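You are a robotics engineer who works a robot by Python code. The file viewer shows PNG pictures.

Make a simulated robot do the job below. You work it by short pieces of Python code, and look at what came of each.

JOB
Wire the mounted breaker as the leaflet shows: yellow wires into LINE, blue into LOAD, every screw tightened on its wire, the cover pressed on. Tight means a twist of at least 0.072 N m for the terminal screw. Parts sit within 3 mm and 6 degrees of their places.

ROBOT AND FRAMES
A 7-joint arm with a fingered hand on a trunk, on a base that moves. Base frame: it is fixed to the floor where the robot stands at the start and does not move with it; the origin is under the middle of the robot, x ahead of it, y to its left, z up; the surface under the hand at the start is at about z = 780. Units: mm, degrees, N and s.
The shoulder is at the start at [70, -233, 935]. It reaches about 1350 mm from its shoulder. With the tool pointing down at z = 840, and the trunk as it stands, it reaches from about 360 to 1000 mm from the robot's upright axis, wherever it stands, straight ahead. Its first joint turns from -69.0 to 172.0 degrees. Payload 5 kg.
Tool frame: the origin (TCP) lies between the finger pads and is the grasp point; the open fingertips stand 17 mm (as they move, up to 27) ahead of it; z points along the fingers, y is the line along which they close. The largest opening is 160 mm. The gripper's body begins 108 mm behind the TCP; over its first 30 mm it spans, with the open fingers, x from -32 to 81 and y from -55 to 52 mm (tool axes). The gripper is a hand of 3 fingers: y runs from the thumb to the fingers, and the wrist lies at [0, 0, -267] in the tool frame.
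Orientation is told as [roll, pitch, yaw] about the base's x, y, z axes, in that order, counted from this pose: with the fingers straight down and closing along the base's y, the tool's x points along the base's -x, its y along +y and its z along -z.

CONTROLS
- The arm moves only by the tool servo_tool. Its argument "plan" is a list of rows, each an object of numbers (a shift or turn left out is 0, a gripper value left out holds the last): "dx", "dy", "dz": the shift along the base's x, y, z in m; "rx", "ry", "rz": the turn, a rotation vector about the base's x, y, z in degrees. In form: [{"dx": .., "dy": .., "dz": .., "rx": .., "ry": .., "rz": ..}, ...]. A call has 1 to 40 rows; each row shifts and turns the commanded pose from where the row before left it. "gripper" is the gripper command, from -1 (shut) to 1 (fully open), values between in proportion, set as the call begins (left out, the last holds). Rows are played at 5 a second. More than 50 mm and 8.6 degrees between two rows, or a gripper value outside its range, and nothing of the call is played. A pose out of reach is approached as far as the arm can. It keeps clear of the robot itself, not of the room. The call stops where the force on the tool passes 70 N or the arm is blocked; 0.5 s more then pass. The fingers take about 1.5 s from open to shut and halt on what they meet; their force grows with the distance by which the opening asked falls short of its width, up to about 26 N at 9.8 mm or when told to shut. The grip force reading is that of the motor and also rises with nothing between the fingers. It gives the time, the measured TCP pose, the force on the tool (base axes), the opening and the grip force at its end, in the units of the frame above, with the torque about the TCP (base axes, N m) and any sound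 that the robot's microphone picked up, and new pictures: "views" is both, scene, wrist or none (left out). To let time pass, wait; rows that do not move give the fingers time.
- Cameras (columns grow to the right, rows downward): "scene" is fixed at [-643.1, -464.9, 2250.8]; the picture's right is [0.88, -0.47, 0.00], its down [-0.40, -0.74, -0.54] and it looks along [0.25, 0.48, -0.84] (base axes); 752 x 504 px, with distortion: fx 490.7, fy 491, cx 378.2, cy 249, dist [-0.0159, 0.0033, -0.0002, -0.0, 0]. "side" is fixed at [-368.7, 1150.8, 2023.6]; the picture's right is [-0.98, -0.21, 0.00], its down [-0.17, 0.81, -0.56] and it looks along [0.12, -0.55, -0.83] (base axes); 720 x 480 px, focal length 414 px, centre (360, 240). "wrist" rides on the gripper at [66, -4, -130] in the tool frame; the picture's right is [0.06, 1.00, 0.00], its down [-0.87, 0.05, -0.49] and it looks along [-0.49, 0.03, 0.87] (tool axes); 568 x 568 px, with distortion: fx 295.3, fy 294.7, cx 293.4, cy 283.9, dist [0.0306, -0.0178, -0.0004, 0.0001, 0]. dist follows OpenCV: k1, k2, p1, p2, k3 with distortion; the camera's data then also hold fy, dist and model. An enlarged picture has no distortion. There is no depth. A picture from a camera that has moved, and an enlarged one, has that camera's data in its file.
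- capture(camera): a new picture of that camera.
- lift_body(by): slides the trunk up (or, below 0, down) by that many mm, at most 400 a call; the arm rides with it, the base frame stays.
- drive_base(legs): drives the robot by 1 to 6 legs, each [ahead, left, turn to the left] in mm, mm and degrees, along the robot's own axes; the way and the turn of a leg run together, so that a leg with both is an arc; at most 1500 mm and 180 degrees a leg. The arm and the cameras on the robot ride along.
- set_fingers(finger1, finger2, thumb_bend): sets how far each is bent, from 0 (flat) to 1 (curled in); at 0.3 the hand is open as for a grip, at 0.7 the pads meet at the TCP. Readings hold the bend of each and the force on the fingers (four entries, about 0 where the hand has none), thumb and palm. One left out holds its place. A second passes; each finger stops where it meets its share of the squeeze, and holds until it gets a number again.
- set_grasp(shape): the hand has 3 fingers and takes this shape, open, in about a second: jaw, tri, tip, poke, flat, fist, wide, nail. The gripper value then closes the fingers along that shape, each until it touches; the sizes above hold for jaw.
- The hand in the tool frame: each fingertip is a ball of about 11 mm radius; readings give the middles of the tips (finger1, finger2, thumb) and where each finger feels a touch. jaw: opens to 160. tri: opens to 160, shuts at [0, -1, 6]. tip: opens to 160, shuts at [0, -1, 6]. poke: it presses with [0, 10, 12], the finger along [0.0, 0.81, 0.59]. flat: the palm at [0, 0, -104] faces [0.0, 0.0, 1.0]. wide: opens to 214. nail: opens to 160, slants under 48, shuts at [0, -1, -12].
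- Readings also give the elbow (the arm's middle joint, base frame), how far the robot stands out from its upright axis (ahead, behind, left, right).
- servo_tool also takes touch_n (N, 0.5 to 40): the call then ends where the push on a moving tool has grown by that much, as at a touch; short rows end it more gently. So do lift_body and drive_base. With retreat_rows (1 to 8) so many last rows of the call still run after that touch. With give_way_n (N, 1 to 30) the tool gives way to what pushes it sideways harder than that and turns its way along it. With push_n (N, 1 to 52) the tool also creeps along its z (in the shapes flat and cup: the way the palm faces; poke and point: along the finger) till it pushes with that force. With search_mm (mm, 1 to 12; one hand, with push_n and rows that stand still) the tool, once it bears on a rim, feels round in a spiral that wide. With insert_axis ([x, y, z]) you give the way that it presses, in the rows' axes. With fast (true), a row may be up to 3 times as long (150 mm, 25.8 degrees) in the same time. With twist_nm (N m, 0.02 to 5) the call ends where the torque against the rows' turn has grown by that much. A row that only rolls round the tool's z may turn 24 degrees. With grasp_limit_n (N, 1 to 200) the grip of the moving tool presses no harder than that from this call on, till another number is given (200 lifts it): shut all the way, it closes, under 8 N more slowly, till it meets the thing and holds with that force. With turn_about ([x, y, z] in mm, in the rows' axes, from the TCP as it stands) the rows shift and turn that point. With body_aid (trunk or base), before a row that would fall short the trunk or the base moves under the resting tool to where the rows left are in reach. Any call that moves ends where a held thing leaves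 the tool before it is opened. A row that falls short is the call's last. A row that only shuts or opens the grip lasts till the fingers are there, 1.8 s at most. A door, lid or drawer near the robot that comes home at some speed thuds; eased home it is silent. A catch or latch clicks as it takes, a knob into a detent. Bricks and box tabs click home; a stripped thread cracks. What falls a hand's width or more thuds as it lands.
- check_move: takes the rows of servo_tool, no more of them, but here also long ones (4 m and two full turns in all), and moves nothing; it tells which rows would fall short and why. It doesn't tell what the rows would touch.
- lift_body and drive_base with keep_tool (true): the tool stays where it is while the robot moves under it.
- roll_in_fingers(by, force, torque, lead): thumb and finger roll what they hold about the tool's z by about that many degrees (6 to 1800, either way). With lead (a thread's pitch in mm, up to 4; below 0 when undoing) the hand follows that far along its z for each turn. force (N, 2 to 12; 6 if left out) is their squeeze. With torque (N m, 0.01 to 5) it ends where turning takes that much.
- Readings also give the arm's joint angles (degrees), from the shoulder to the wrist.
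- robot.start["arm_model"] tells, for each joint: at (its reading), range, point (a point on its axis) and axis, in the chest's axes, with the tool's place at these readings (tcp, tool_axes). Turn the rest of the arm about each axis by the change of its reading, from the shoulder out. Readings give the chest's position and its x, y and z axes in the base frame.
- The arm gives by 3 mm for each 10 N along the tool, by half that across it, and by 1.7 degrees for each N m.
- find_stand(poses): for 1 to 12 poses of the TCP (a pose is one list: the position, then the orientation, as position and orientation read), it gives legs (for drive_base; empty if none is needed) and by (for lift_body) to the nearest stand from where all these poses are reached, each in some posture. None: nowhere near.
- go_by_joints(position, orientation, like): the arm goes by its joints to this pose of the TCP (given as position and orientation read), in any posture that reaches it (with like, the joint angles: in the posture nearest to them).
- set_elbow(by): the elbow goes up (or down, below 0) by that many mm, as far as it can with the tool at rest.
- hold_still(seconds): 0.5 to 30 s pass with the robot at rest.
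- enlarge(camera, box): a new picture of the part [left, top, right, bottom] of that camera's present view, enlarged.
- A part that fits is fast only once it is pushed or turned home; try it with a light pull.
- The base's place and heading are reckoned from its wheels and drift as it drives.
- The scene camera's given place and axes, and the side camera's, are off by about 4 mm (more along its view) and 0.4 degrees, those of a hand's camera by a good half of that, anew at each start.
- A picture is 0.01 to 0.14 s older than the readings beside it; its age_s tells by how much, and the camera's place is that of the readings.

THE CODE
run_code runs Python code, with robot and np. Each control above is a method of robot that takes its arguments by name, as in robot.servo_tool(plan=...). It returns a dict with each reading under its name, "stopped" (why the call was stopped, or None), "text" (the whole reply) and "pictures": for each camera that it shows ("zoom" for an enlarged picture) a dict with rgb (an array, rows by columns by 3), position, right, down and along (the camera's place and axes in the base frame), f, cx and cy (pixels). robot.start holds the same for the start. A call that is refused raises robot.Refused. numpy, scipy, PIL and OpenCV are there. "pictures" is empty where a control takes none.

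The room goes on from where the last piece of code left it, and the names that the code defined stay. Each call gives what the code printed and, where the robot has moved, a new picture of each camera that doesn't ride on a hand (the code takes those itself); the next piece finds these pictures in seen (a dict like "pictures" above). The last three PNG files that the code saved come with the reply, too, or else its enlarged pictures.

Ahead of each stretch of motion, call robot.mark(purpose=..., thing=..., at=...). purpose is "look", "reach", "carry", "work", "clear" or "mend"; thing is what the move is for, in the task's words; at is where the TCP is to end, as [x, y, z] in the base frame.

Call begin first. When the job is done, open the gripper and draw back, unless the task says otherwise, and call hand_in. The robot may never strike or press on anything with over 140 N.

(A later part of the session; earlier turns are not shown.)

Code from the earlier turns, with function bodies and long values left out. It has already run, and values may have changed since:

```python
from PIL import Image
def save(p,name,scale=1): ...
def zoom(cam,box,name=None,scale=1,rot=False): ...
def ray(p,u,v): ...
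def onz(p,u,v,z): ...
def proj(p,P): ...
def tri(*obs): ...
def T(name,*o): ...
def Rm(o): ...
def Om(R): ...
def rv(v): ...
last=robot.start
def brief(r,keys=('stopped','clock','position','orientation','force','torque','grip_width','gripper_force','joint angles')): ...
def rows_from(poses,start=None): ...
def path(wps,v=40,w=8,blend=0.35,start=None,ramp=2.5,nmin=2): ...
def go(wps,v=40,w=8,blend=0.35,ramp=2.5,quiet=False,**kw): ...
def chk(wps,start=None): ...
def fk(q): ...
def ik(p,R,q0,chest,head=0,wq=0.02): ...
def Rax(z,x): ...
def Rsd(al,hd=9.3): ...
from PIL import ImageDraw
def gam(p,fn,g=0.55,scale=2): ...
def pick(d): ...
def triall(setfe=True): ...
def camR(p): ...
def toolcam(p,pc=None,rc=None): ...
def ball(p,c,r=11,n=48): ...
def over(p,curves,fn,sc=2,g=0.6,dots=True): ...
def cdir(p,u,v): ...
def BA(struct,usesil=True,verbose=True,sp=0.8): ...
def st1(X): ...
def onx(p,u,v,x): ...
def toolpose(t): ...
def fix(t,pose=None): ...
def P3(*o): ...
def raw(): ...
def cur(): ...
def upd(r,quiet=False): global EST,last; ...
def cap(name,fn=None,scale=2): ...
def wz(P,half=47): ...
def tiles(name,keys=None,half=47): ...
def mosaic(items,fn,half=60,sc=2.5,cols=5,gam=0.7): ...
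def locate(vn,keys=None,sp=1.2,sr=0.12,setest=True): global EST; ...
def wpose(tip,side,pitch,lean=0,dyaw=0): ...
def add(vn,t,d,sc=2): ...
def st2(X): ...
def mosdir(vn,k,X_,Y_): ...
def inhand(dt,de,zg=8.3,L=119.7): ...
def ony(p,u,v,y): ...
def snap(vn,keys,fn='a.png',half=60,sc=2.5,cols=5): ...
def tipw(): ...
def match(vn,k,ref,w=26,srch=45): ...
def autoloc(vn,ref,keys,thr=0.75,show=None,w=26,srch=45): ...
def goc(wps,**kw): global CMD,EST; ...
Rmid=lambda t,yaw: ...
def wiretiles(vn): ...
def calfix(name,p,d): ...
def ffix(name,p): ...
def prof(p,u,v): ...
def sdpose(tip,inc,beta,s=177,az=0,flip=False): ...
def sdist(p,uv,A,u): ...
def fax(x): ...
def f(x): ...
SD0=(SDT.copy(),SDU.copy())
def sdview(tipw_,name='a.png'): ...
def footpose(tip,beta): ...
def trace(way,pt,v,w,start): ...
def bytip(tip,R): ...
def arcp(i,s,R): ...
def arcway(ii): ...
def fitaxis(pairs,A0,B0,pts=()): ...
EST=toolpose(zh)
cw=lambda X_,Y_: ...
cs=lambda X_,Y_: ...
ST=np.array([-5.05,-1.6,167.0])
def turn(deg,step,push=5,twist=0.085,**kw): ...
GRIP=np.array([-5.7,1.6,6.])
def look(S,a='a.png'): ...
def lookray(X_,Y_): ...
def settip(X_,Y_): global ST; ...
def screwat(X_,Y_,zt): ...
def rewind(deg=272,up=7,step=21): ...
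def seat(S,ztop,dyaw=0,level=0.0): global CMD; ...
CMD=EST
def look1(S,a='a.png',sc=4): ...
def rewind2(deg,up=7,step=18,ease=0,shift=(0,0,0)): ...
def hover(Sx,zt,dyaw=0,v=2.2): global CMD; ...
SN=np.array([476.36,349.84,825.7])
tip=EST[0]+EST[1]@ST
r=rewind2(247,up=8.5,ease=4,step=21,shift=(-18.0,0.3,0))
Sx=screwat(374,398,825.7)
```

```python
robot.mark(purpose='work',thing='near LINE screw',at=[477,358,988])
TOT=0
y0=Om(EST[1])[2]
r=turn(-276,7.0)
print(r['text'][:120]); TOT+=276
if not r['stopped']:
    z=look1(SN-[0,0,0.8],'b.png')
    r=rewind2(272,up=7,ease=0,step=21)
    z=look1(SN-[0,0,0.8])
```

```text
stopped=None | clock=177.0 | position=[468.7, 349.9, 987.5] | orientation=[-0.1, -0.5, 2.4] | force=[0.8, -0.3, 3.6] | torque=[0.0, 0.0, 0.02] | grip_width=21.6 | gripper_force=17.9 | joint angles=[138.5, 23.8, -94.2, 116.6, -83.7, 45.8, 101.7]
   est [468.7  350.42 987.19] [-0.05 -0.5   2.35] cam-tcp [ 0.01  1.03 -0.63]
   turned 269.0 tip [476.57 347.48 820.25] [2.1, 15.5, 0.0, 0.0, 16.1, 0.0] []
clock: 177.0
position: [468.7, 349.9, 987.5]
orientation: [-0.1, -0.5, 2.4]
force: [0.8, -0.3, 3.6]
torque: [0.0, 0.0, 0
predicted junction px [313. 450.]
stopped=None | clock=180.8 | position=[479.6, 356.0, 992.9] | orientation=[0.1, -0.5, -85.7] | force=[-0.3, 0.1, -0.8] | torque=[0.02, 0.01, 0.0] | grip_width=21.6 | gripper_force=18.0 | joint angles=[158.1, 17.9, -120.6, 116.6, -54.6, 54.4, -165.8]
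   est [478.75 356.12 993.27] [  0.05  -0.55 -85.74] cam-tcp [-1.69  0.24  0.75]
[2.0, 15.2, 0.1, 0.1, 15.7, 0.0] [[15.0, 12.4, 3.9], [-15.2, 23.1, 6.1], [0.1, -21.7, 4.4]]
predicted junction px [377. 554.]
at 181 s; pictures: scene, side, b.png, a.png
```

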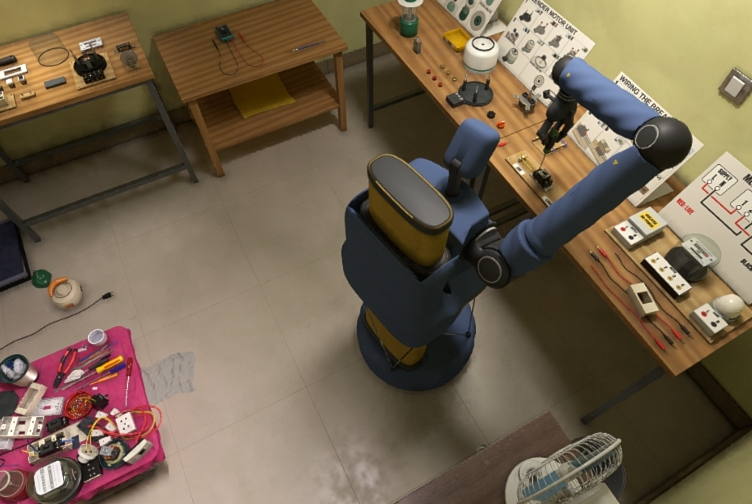

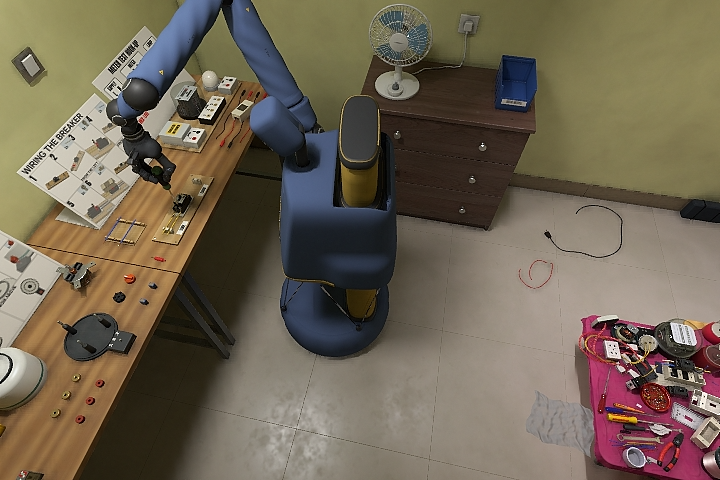

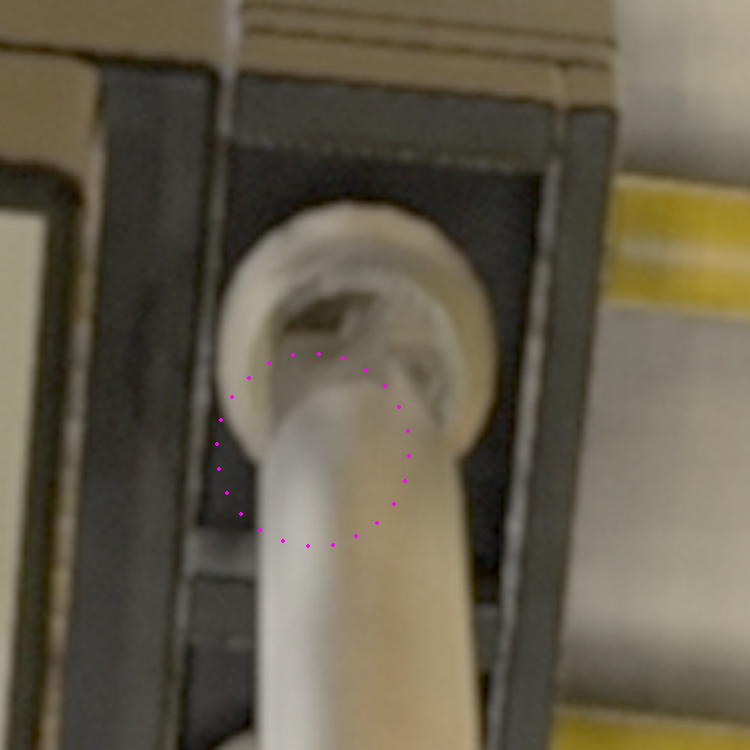

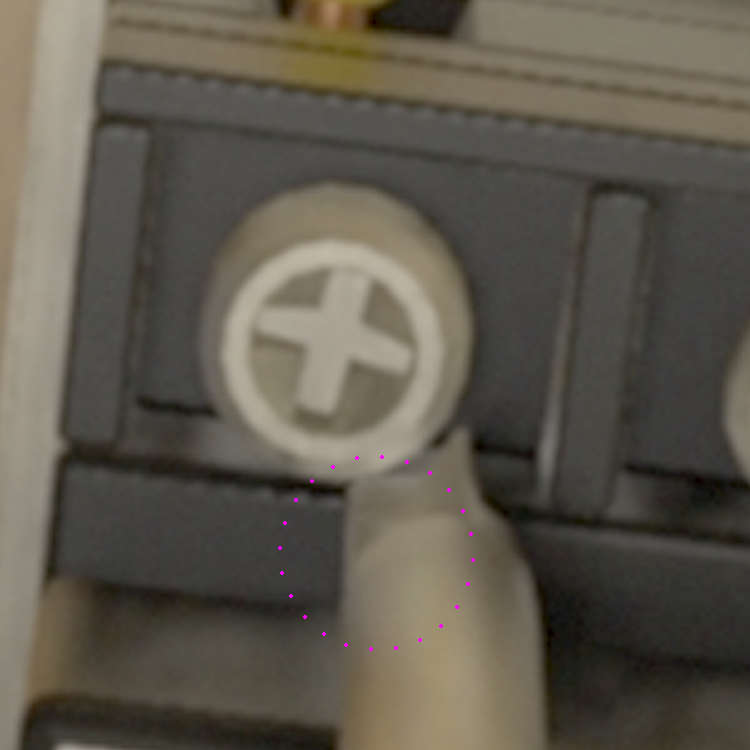

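```python
def seat2(S,ztop,dyaw=0):
    global CMD
    CMD=EST; o=Om(EST[1]); R=Rm([o[0],o[1],o[2]+dyaw]); t0=(EST[0]+EST[1]@ST)[2]
    r=goc([bytip([S[0],S[1],max(ztop+1.5,min(t0,ztop+2.5))],R),bytip([S[0],S[1],ztop-8],R)],v=1.8,ramp=1.2,blend=0.15,touch_n=3)
    d=ztop-(EST[0]+EST[1]@ST)[2]; print('seated depth',round(d,1)); return d
def stroke(J,C,zt,S0,deg=276,back=272,dyaw=0):
    global TOT
    settip(*J); Sx=screwat(*C,zt); print('screw',Sx)
    dep=seat2(Sx,zt,dyaw)
    if dep<2.0:
        look1(np.array([S0[0],S0[1],zt])); print('NOT SEATED'); return
    r=turn(-deg,7.0); TOT+=deg; zt2=zt-deg/360
    if r['stopped']:
        look1(np.array([S0[0],S0[1],zt2])); return r
    # wind back about the place where the tip really is
    r=rewind2(back,up=7,ease=0,step=21)
    look1(np.array([S0[0],S0[1],zt2])); print('TOT',TOT,'top',zt2); return r
r=stroke((442,613),(332,352),824.9,SN)
```

```text
ST [ -8.24  -0.67 167.  ] tip [478.97 346.26 826.36]
screw [474.83 350.4  824.9 ]
stopped=stopped in row 9: the force on the tool changed by as much as was asked; the commanded pose now lies on the row's line, as far along as the tool got | clock=183.1 | position=[475.6, 359.5, 988.3] | orientation=[0.1, -0.5, -85.9] | force=[0.1, 0.3, 0.3] | torque=[0.01, -0.05, 0.01] | grip_width=21.8 | gripper_force=18.0 | joint angles=[157.6, 17.8, -120.0, 117.1, -54.4, 53.9, -164.5]
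   est [476.09 359.01 987.8 ] [  0.21  -0.42 -85.96] cam-tcp [ 0.98 -0.98 -0.99]
seated depth 4.0
stopped=None | clock=191.6 | position=[466.4, 350.3, 986.8] | orientation=[0.1, -0.8, -1.7] | force=[-0.1, -0.3, 3.8] | torque=[0.04, -0.05, 0.04] | grip_width=21.9 | gripper_force=17.9 | joint angles=[137.2, 24.0, -92.4, 117.0, -84.9, 45.1, 106.2]
   est [466.47 350.47 987.28] [ 0.29 -0.63 -1.81] cam-tcp [0.14 0.34 0.96]
   turned 270.7 tip [476.55 350.33 820.38] [2.2, 16.2, 0.0, 0.0, 16.7, 0.1] []
stopped=None | clock=195.4 | position=[476.2, 359.2, 991.9] | orientation=[0.1, -0.4, -89.6] | force=[0.3, -0.3, -0.4] | torque=[-0.04, -0.02, 0.03] | grip_width=21.8 | gripper_force=18.2 | joint angles=[159.6, 16.9, -122.4, 117.0, -51.1, 54.8, -160.0]
   est [476.17 359.26 992.14] [  0.24  -0.31 -89.67] cam-tcp [-0.06  0.12  0.48]
[2.1, 14.4, 0.0, 0.0, 15.1, 0.0] [[15.0, 12.4, 3.9], [-15.4, 23.6, 5.9], [0.1, -21.5, 3.5]]
predicted junction px [377. 485.]
TOT 552 top 824.1333333333333
at 195 s; pictures: scene, side, a.png
```

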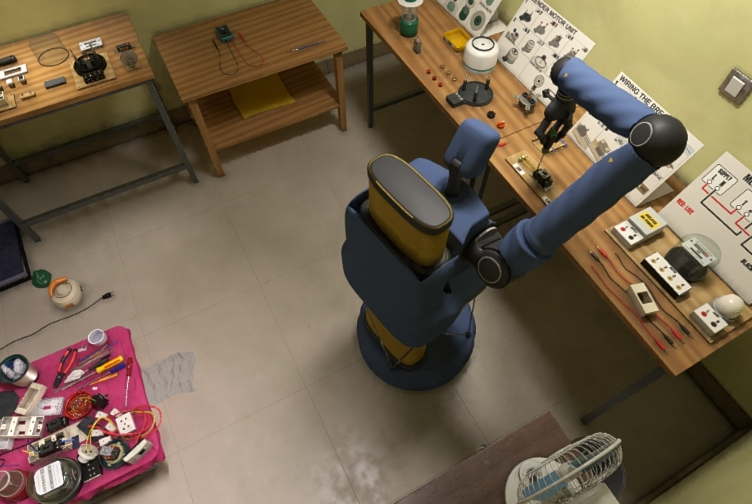

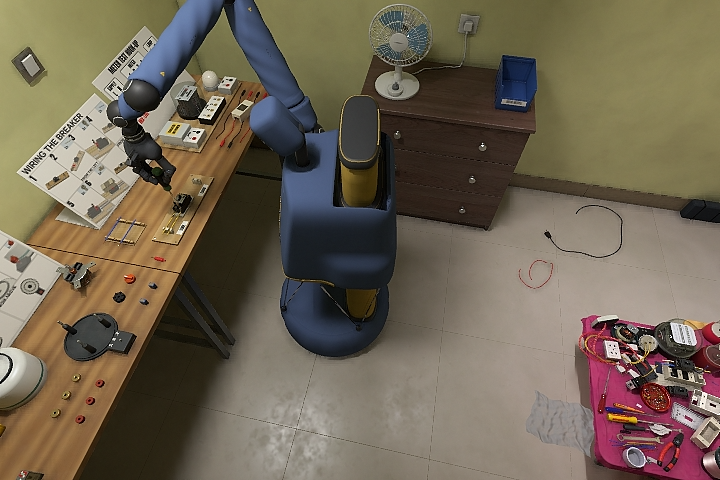

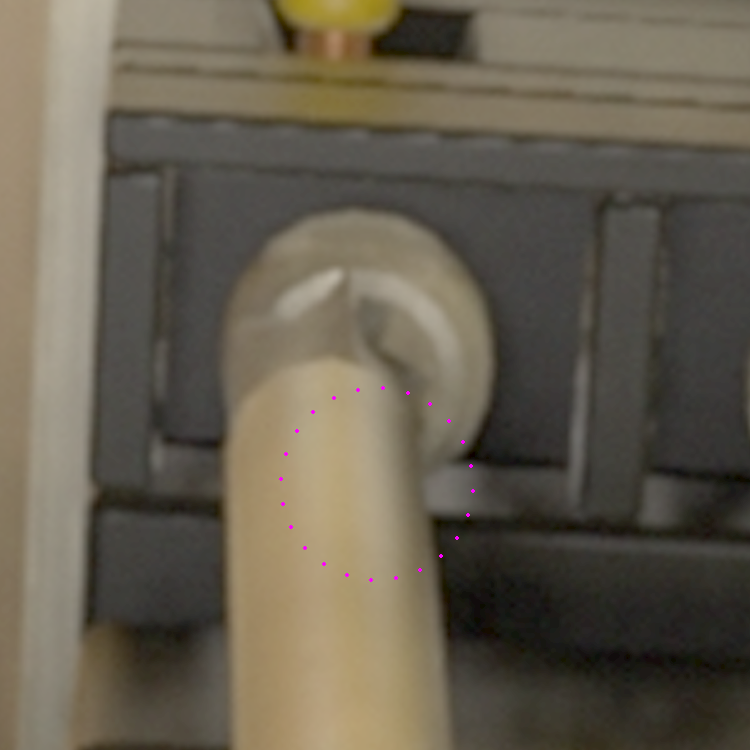

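```python
r=stroke((323,455),(355,377),824.1,SN)
```

```text
ST [ -7.31  -2.64 167.  ] tip [474.28 351.04 825.17]
screw [475.69 349.72 824.1 ]
stopped=stopped in row 8: the force on the tool changed by as much as was asked; the commanded pose now lies on the row's line, as far along as the tool got | clock=197.4 | position=[476.6, 358.5, 987.4] | orientation=[0.3, -0.6, -89.8] | force=[0.4, -0.1, -0.5] | torque=[-0.04, -0.04, 0.0] | grip_width=21.9 | gripper_force=18.1 | joint angles=[157.3, 17.9, -119.7, 117.1, -54.9, 53.5, -160.8]
   est [477.02 358.81 988.32] [  0.3   -0.53 -89.86] cam-tcp [0.84 0.62 1.83]
seated depth 2.7
stopped=None | clock=205.9 | position=[466.8, 352.8, 986.5] | orientation=[0.2, -0.5, -5.9] | force=[0.5, 0.1, 4.1] | torque=[-0.04, 0.0, 0.01] | grip_width=22.2 | gripper_force=17.9 | joint angles=[137.0, 23.7, -92.5, 116.7, -84.9, 45.1, 110.4]
   est [466.75 353.03 986.54] [ 0.27 -0.57 -6.  ] cam-tcp [-0.1   0.46  0.08]
   turned 271.2 tip [475.47 350.25 819.61] [2.6, 15.7, 0.0, 0.1, 16.8, 0.1] []
stopped=None | clock=209.8 | position=[479.0, 358.7, 991.6] | orientation=[0.0, -0.2, -94.1] | force=[0.1, -0.3, -0.7] | torque=[0.0, -0.01, 0.03] | grip_width=21.7 | gripper_force=18.5 | joint angles=[156.2, 18.7, -118.0, 116.5, -57.4, 53.6, -157.8]
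   est [478.1  358.5  992.45] [  0.09  -0.25 -94.05] cam-tcp [-1.8  -0.39  1.69]
[2.4, 14.5, 0.1, 0.1, 15.3, 0.0] [[15.0, 12.4, 3.9], [-15.4, 23.6, 5.9], [0.1, -21.5, 3.5]]
predicted junction px [346. 479.]
TOT 828 top 823.3333333333334
at 210 s; pictures: scene, side, a.png
```

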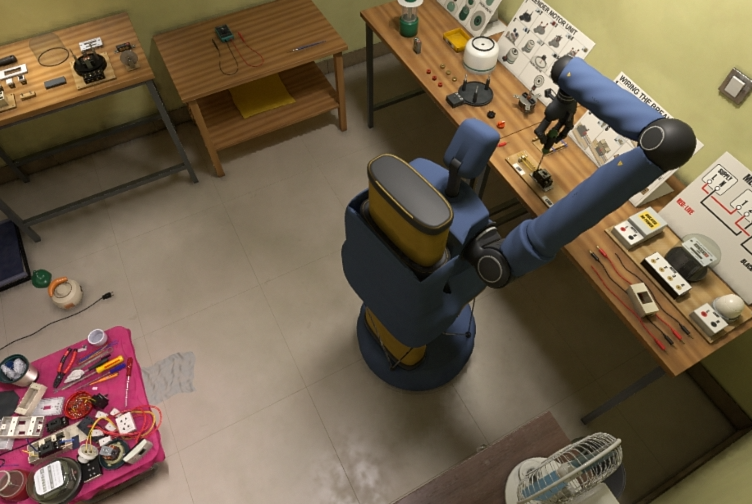

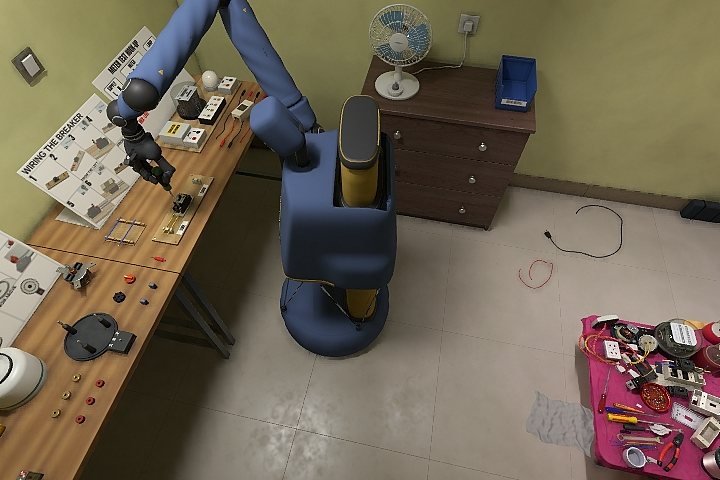

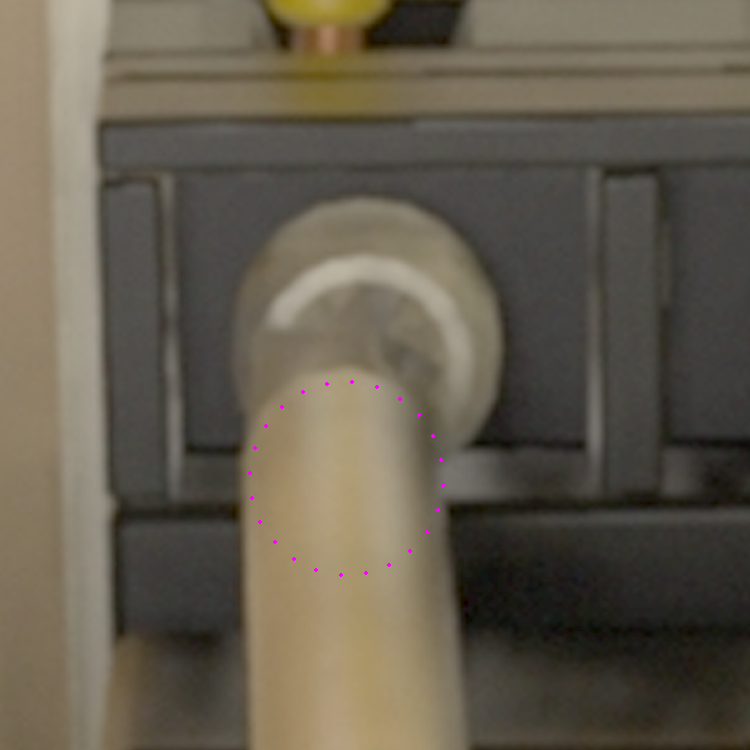

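```python
def laststroke(J,C,zt,S0,twist=0.11,dyaw=0,rows=None):
    settip(*J); Sx=screwat(*C,zt); print('screw',Sx)
    dep=seat2(Sx,zt,dyaw)
    if dep<2.0:
        look1(np.array([S0[0],S0[1],zt])); print('NOT SEATED'); return
    y0=Om(EST[1])[2]
    rows=rows or [dict(rz=-8.0)]*20+[dict(rz=-6.5)]*20
    r=robot.servo_tool(plan=rows,turn_about=[float(v) for v in EST[1]@ST],push_n=6,twist_nm=twist); upd(r)
    print('turned',(y0-Om(EST[1])[2])%360); print(r['text'][:420])
    look1(np.array([S0[0],S0[1],zt-0.7])); return r
r=laststroke((339,465),(365,363),823.3,SN)
```

```text
ST [ -6.83  -2.93 167.  ] tip [474.92 351.16 825.47]
screw [476.03 350.24 823.3 ]
stopped=stopped in row 6: the force on the tool changed by as much as was asked; the commanded pose now lies on the row's line, as far along as the tool got | clock=211.6 | position=[479.8, 358.5, 985.8] | orientation=[-0.2, -0.6, -93.6] | force=[-0.5, -0.1, 0.1] | torque=[0.0, -0.02, -0.01] | grip_width=21.7 | gripper_force=17.8 | joint angles=[155.7, 18.4, -118.3, 116.5, -57.5, 53.5, -158.3]
   est [479.7  358.98 986.22] [ -0.07  -0.72 -93.66] cam-tcp [-0.19  0.96  0.84]
seated depth 4.0
stopped=stopped in row 35: the torque grew by the amount asked; the commanded pose is now the measured one | clock=220.4 | position=[466.0, 349.3, 984.6] | orientation=[0.2, -1.0, 15.8] | force=[0.1, 0.5, 0.8] | torque=[-0.01, 0.0, 0.05] | grip_width=21.7 | gripper_force=17.6 | joint angles=[137.1, 24.2, -92.2, 117.5, -84.7, 44.8, 89.3]
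   est [465.38 349.5  985.58] [ 0.27 -0.98 15.61] cam-tcp [-1.24  0.39  1.97]
turned 250.7328956110382
clock: 220.4
position: [466.0, 349.3, 984.6]
orientation: [0.2, -1.0, 15.8]
force: [0.1, 0.5, 0.8]
torque: [-0.01, 0.0, 0.05]
grip_width: 21.7
gripper_force: 17.6
shape: jaw
bend: [0.7, 0.63, 0.64]
finger forces: [2.6, 14.7, 0.0, 0.0, 15.6, 0.1]
fingertips: [[15.0, 12.4, 3.9], [-15.4, 23.6, 5.9], [0.1, -21.5, 3.5]]
touch: [[7.2, 7.9, 2.1], [-12.4, 16.9, 5.7], [-1.8, -14.0, 4.7]]
joint angles: [137.1, 24.2, -92.2, 117
predicted junction px [400. 427.]
at 220 s; pictures: scene, side, a.png
```

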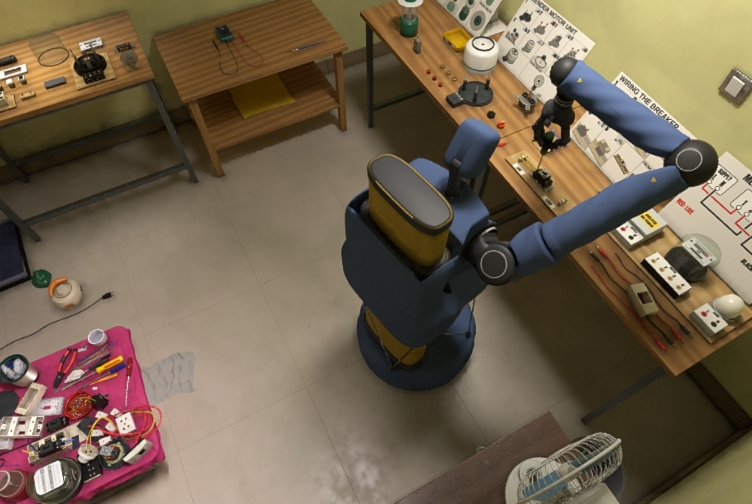

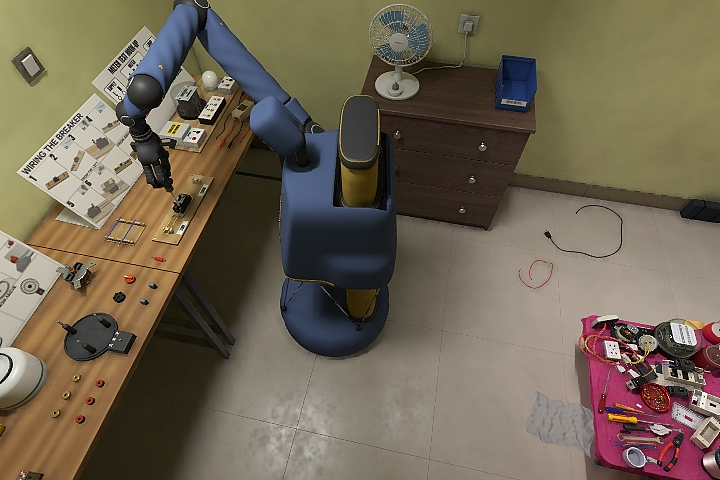

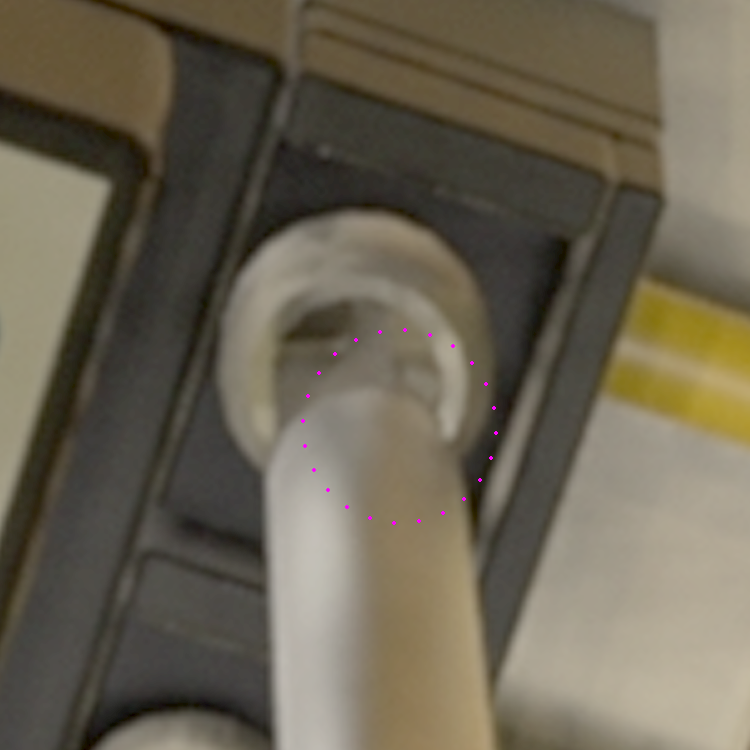

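```python
hd=np.array([np.cos(np.radians(81)),np.sin(np.radians(81)),0])
ST=np.array([-7.6,-1.8,167.0])
TIPH=np.array([610.7,348.0,780.6])
def Rd(p,yaw=81): return Rm([0,p,yaw])
def dpose(inc,pitch,tip=TIPH,L=161.0):
    R=Rd(pitch); G=tip-hd*L*np.cos(np.radians(inc))+np.array([0,0,L*np.sin(np.radians(inc))]); return G-R@GRIP,R
tip0=EST[0]+EST[1]@ST; o=Om(EST[1]); print(tip0,o)
W1=[bytip(tip0+[0,0.5,12],Rm([o[0],o[1],o[2]+4])),bytip([500,358,850],Rm([0,-2,32])),bytip([590,352,835],Rd(-20,74)),bytip(TIPH+[0,0,9],Rd(-27))]
W2=[dpose(i,p) for i,p in [(62,-27),(50,-22),(38,-16),(26,-10),(14,-4),(6,0)]]
for p,R in W1+W2: print(p.round(1),Om(R))
r=chk(W1+W2)
s=ffix('side',zoom('side',[90,130,250,260],'b.png',scale=1.3))
print(last['joint angles'])
```

```text
[475.72 351.33 818.73] [ 0.27 -0.98 15.61]
[465.5 349.3 997.6] [ 0.27 -0.98 19.61]
[ 487.7  352.4 1016.6] [-0. -2. 32.]
[570.6 290.7 989.3] [  0. -20.  74.]
[596.  266.7 934.9] [ -0. -27.  81.]
[599.2 265.4 925.5] [ -0. -27.  81.]
[594.9 238.1 907.4] [  0. -22.  81.]
[591.3 215.4 883.9] [  0. -16.  81.]
[588.6 198.3 856.1] [ -0. -10.  81.]
[586.9 187.4 825.1] [ 0. -4. 81.]
[586.3 184.  803.4] [ 0.  0. 81.]
every row is in reach
fingertips at the last pose, as now bent (base frame): [[572.0, 172.0, 799.0], [565.0, 203.0, 797.0], [608.0, 181.0, 799.0]]
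[137.1, 24.2, -92.2, 117.5, -84.7, 44.8, 89.3]
at 220 s; pictures: scene, side, b.png
```

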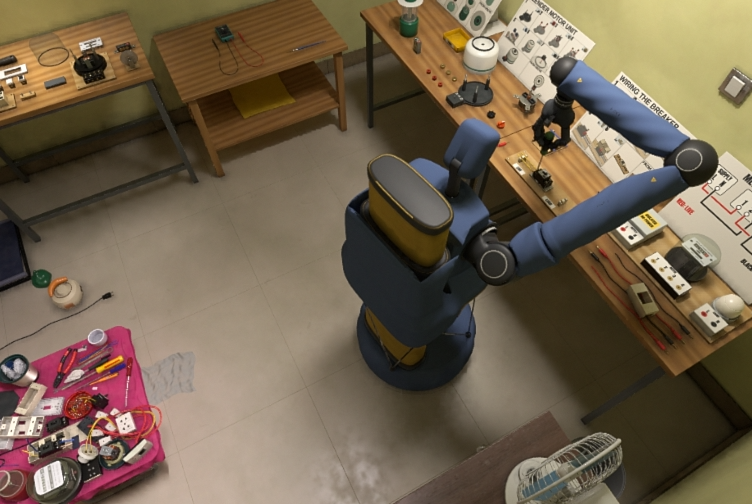

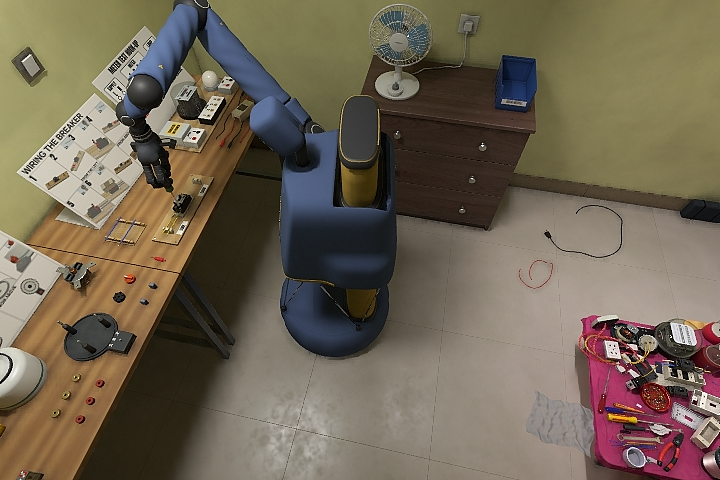

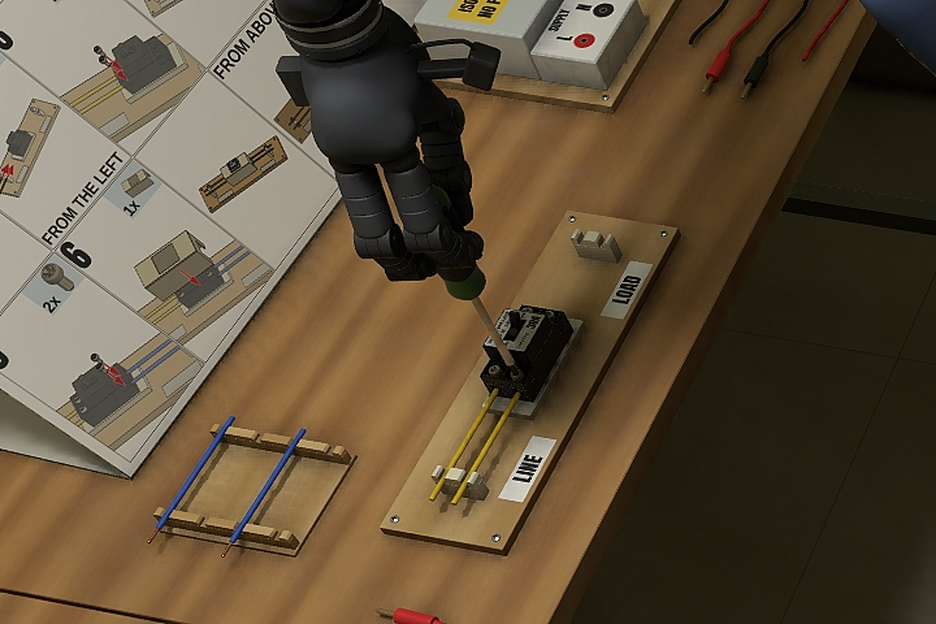

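```python
robot.mark(purpose='carry',thing='screwdriver',at=[586,184,802])
W1=[bytip(tip0+[0,0,1.5],Rm([o[0],o[1],o[2]+2])),bytip(tip0+[0,0.5,14],Rm([o[0],o[1],o[2]+4]))]+W1[1:]
r=go(W1,v=24,w=6,blend=0.4,ramp=3.5)
CMD=W1[-1]
print(EST[0]+EST[1]@ST, r['finger forces'])
s=ffix('side',zoom('side',[100,130,220,240]))
im=Image.fromarray(np.asarray(s['rgb']).astype(np.uint8)); d=ImageDraw.Draw(im)
for P in (EST[0]+EST[1]@ST,TIPH,EST[0]+EST[1]@GRIP):
    u,v=proj(s,P); d.ellipse([u-3,v-3,u+3,v+3],outline=(255,0,255))
im.save('b.png')
z=look1(EST[0]+EST[1]@ST)
```

```text
stopped=None | clock=224.1 | position=[594.9, 266.8, 936.0] | orientation=[-0.4, -26.9, 80.9] | force=[-0.2, 0.2, -0.4] | torque=[-0.03, -0.01, 0.01] | grip_width=21.6 | gripper_force=18.0 | joint angles=[140.5, 47.4, -113.0, 122.4, -54.6, 31.7, 16.7]
   est [595.57 266.76 936.37] [ -0.28 -26.81  80.91] cam-tcp [ 1.34 -0.09  0.74]
[611.12 347.42 790.76] [2.4, 14.3, 0.1, 0.1, 15.2, 0.1]
predicted junction px [381. 486.]
at 224 s; pictures: scene, side, b.png, a.png
```

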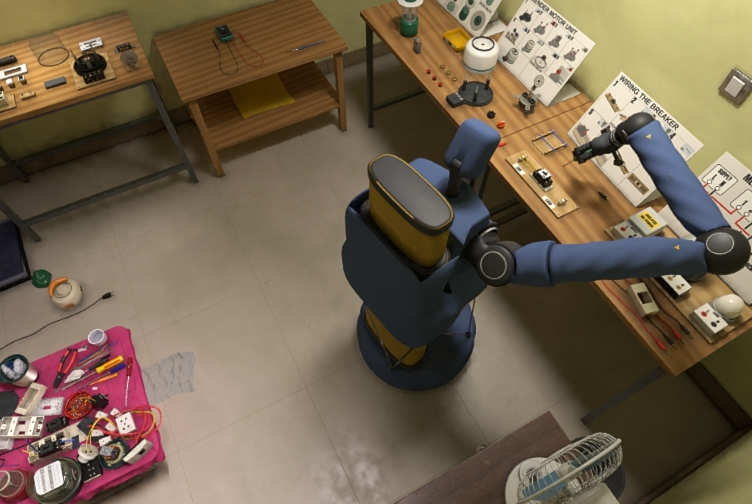

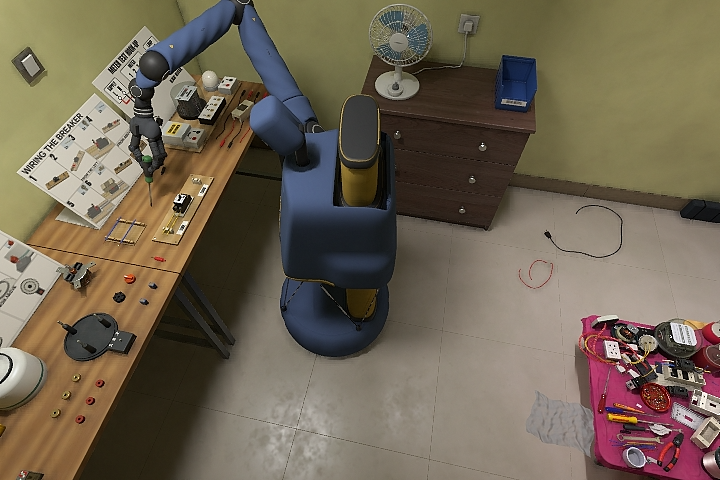

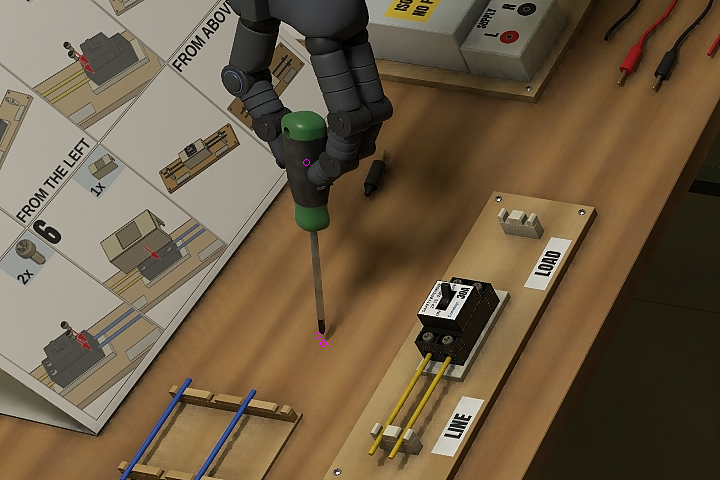

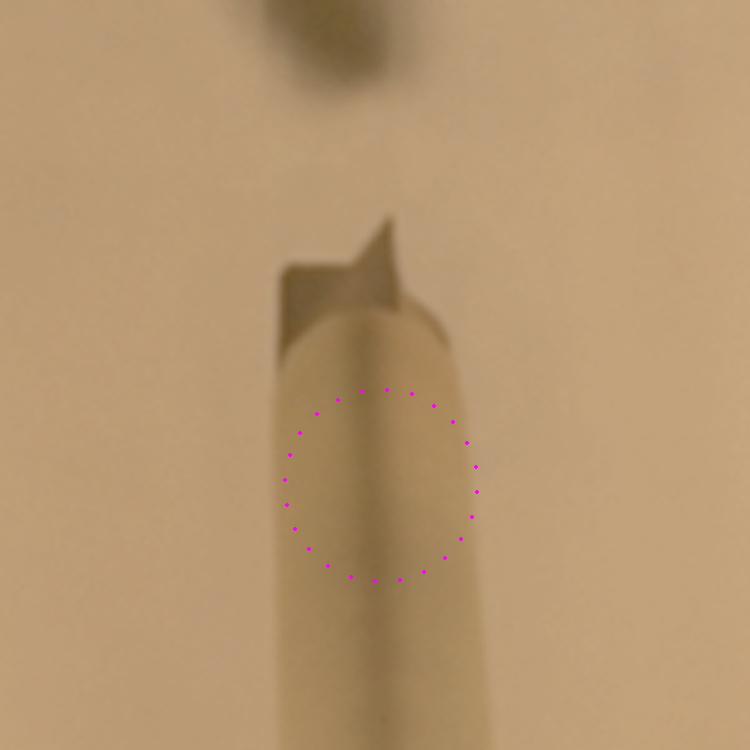

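```python
W2=[dpose(i,p) for i,p in [(63,-27),(56,-24),(48,-20.5),(40,-17),(32,-13),(24,-9),(17,-5.5)]]
r=goc(W2,v=11,w=3,blend=0.3,ramp=3,gripper=-1,grasp_limit_n=4.5)
print(r['finger forces'],r['fingertips'],r['touch'])
s=ffix('side',zoom('side',[100,130,220,240]))
im=Image.fromarray(np.asarray(s['rgb']).astype(np.uint8)); d=ImageDraw.Draw(im)
for P in (TIPH,EST[0]+EST[1]@GRIP):
    u,v=proj(s,P); d.ellipse([u-3,v-3,u+3,v+3],outline=(255,0,255))
im.save('b.png')
p=cap('_'); Image.fromarray(np.asarray(p['rgb']).astype(np.uint8)).resize((852,852),Image.LANCZOS).save('a.png')
```

```text
stopped=None | clock=227.5 | position=[586.8, 190.0, 834.1] | orientation=[-0.2, -5.5, 81.0] | force=[0.1, 0.1, 0.4] | torque=[0.04, -0.04, 0.01] | grip_width=25.0 | gripper_force=4.7 | joint angles=[140.6, 40.6, -121.6, 124.0, -66.5, 31.3, 10.6]
   est [586.13 190.08 833.02] [-0.14 -5.59 80.97] cam-tcp [-1.35  0.17 -2.16]
[3.5, 3.2, 0.0, 0.1, 5.0, 0.0] [[14.5, 19.8, 5.5], [-14.3, 21.9, 6.0], [0.1, -25.3, 5.3]] [[12.1, 12.5, 4.0], [-13.7, 13.0, 7.6], [-0.8, -18.4, 3.6]]
at 228 s; pictures: scene, side, b.png, a.png
```

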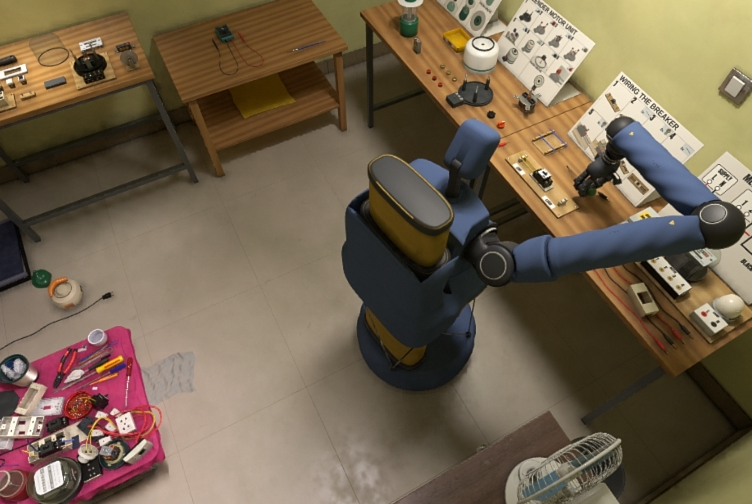

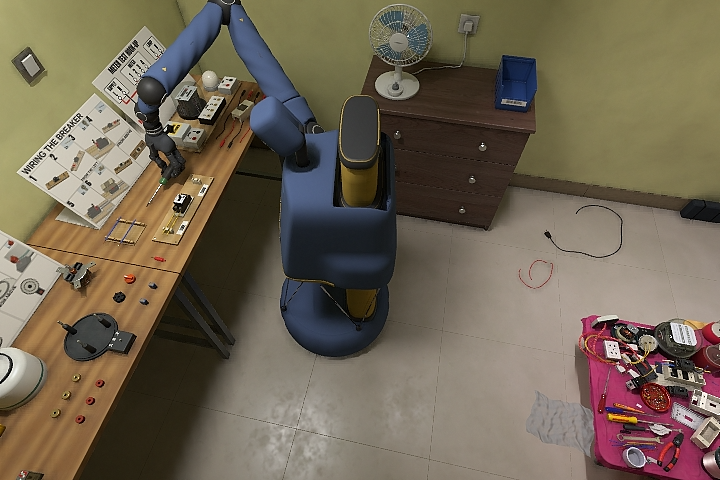

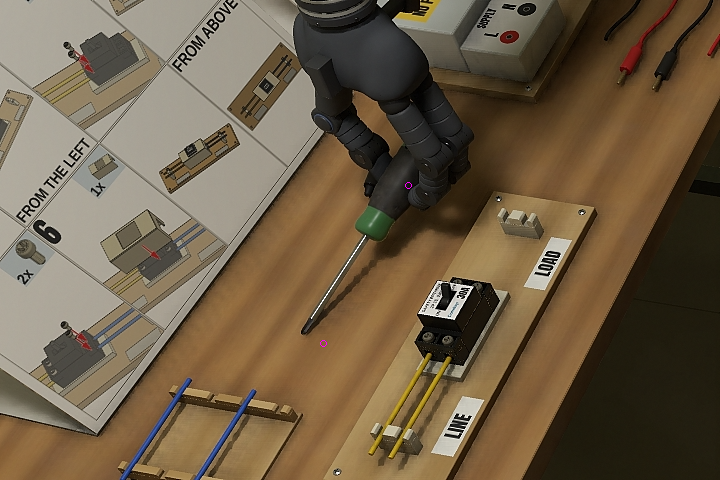

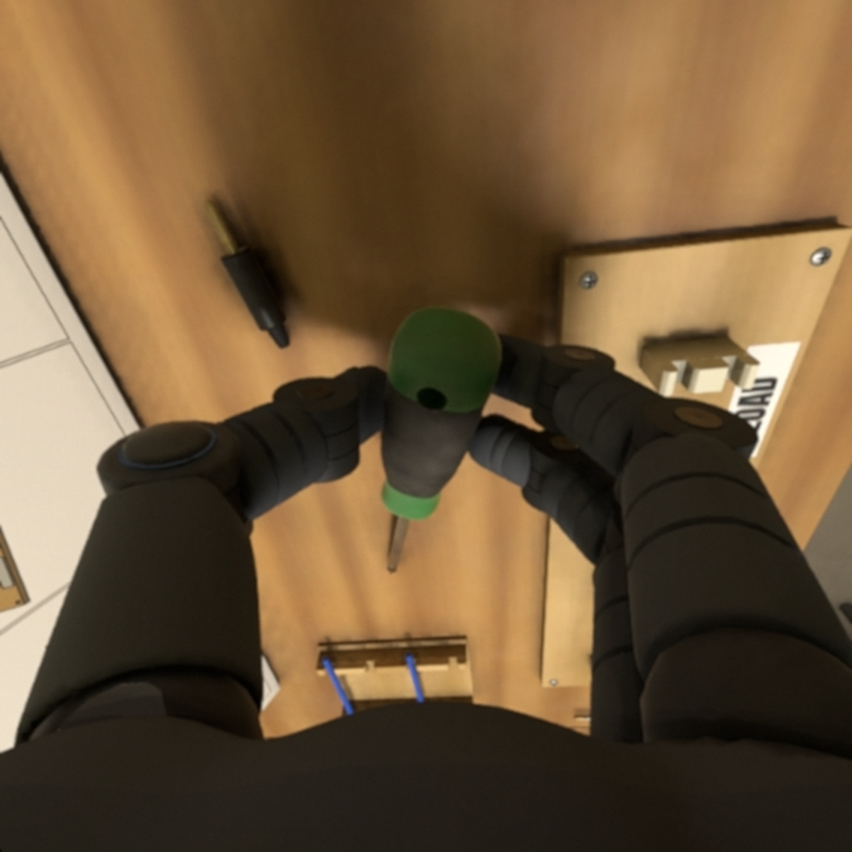

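```python
print(onz(s,303,333,781))
r=goc([([585,186,812],Rm([0,0,84.5])),([584.3,185,798.5],Rm([0,2.5,85.5]))],v=5,w=2,blend=0.4,ramp=2,touch_n=2.5)
print(r['finger forces'],r['fingertips'],r['touch'])
s=ffix('side',zoom('side',[100,130,220,240]))
im=Image.fromarray(np.asarray(s['rgb']).astype(np.uint8)); d=ImageDraw.Draw(im)
for P in (SD0[0],SD0[0]-205*SD0[1]):
    u,v=proj(s,P); d.ellipse([u-3,v-3,u+3,v+3],outline=(255,0,255))
im.save('b.png')
p=cap('_'); Image.fromarray(np.asarray(p['rgb']).astype(np.uint8)).resize((852,852),Image.LANCZOS).save('a.png')
```

```text
[633.26 341.63 781.  ]
stopped=stopped in row 10: the force on the tool changed by as much as was asked; the commanded pose now lies on the row's line, as far along as the tool got | clock=230.2 | position=[583.3, 185.7, 800.3] | orientation=[0.0, 2.0, 85.1] | force=[-0.1, -0.2, 1.2] | torque=[0.04, 0.01, -0.02] | grip_width=23.1 | gripper_force=3.2 | joint angles=[138.7, 35.3, -123.8, 123.6, -68.9, 30.5, 6.9]
   est [584.04 186.21 800.41] [ 0.06  2.05 85.02] cam-tcp [1.49 1.03 0.22]
[2.6, 2.4, 0.0, 0.0, 3.0, 0.0] [[15.5, 20.5, 5.7], [-14.7, 21.0, 7.3], [0.1, -25.3, 5.3]] [[13.1, 13.5, 2.8], [-19.5, 16.9, 14.4], [-1.2, -17.5, 1.7]]
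at 230 s; pictures: scene, side, b.png, a.png
```

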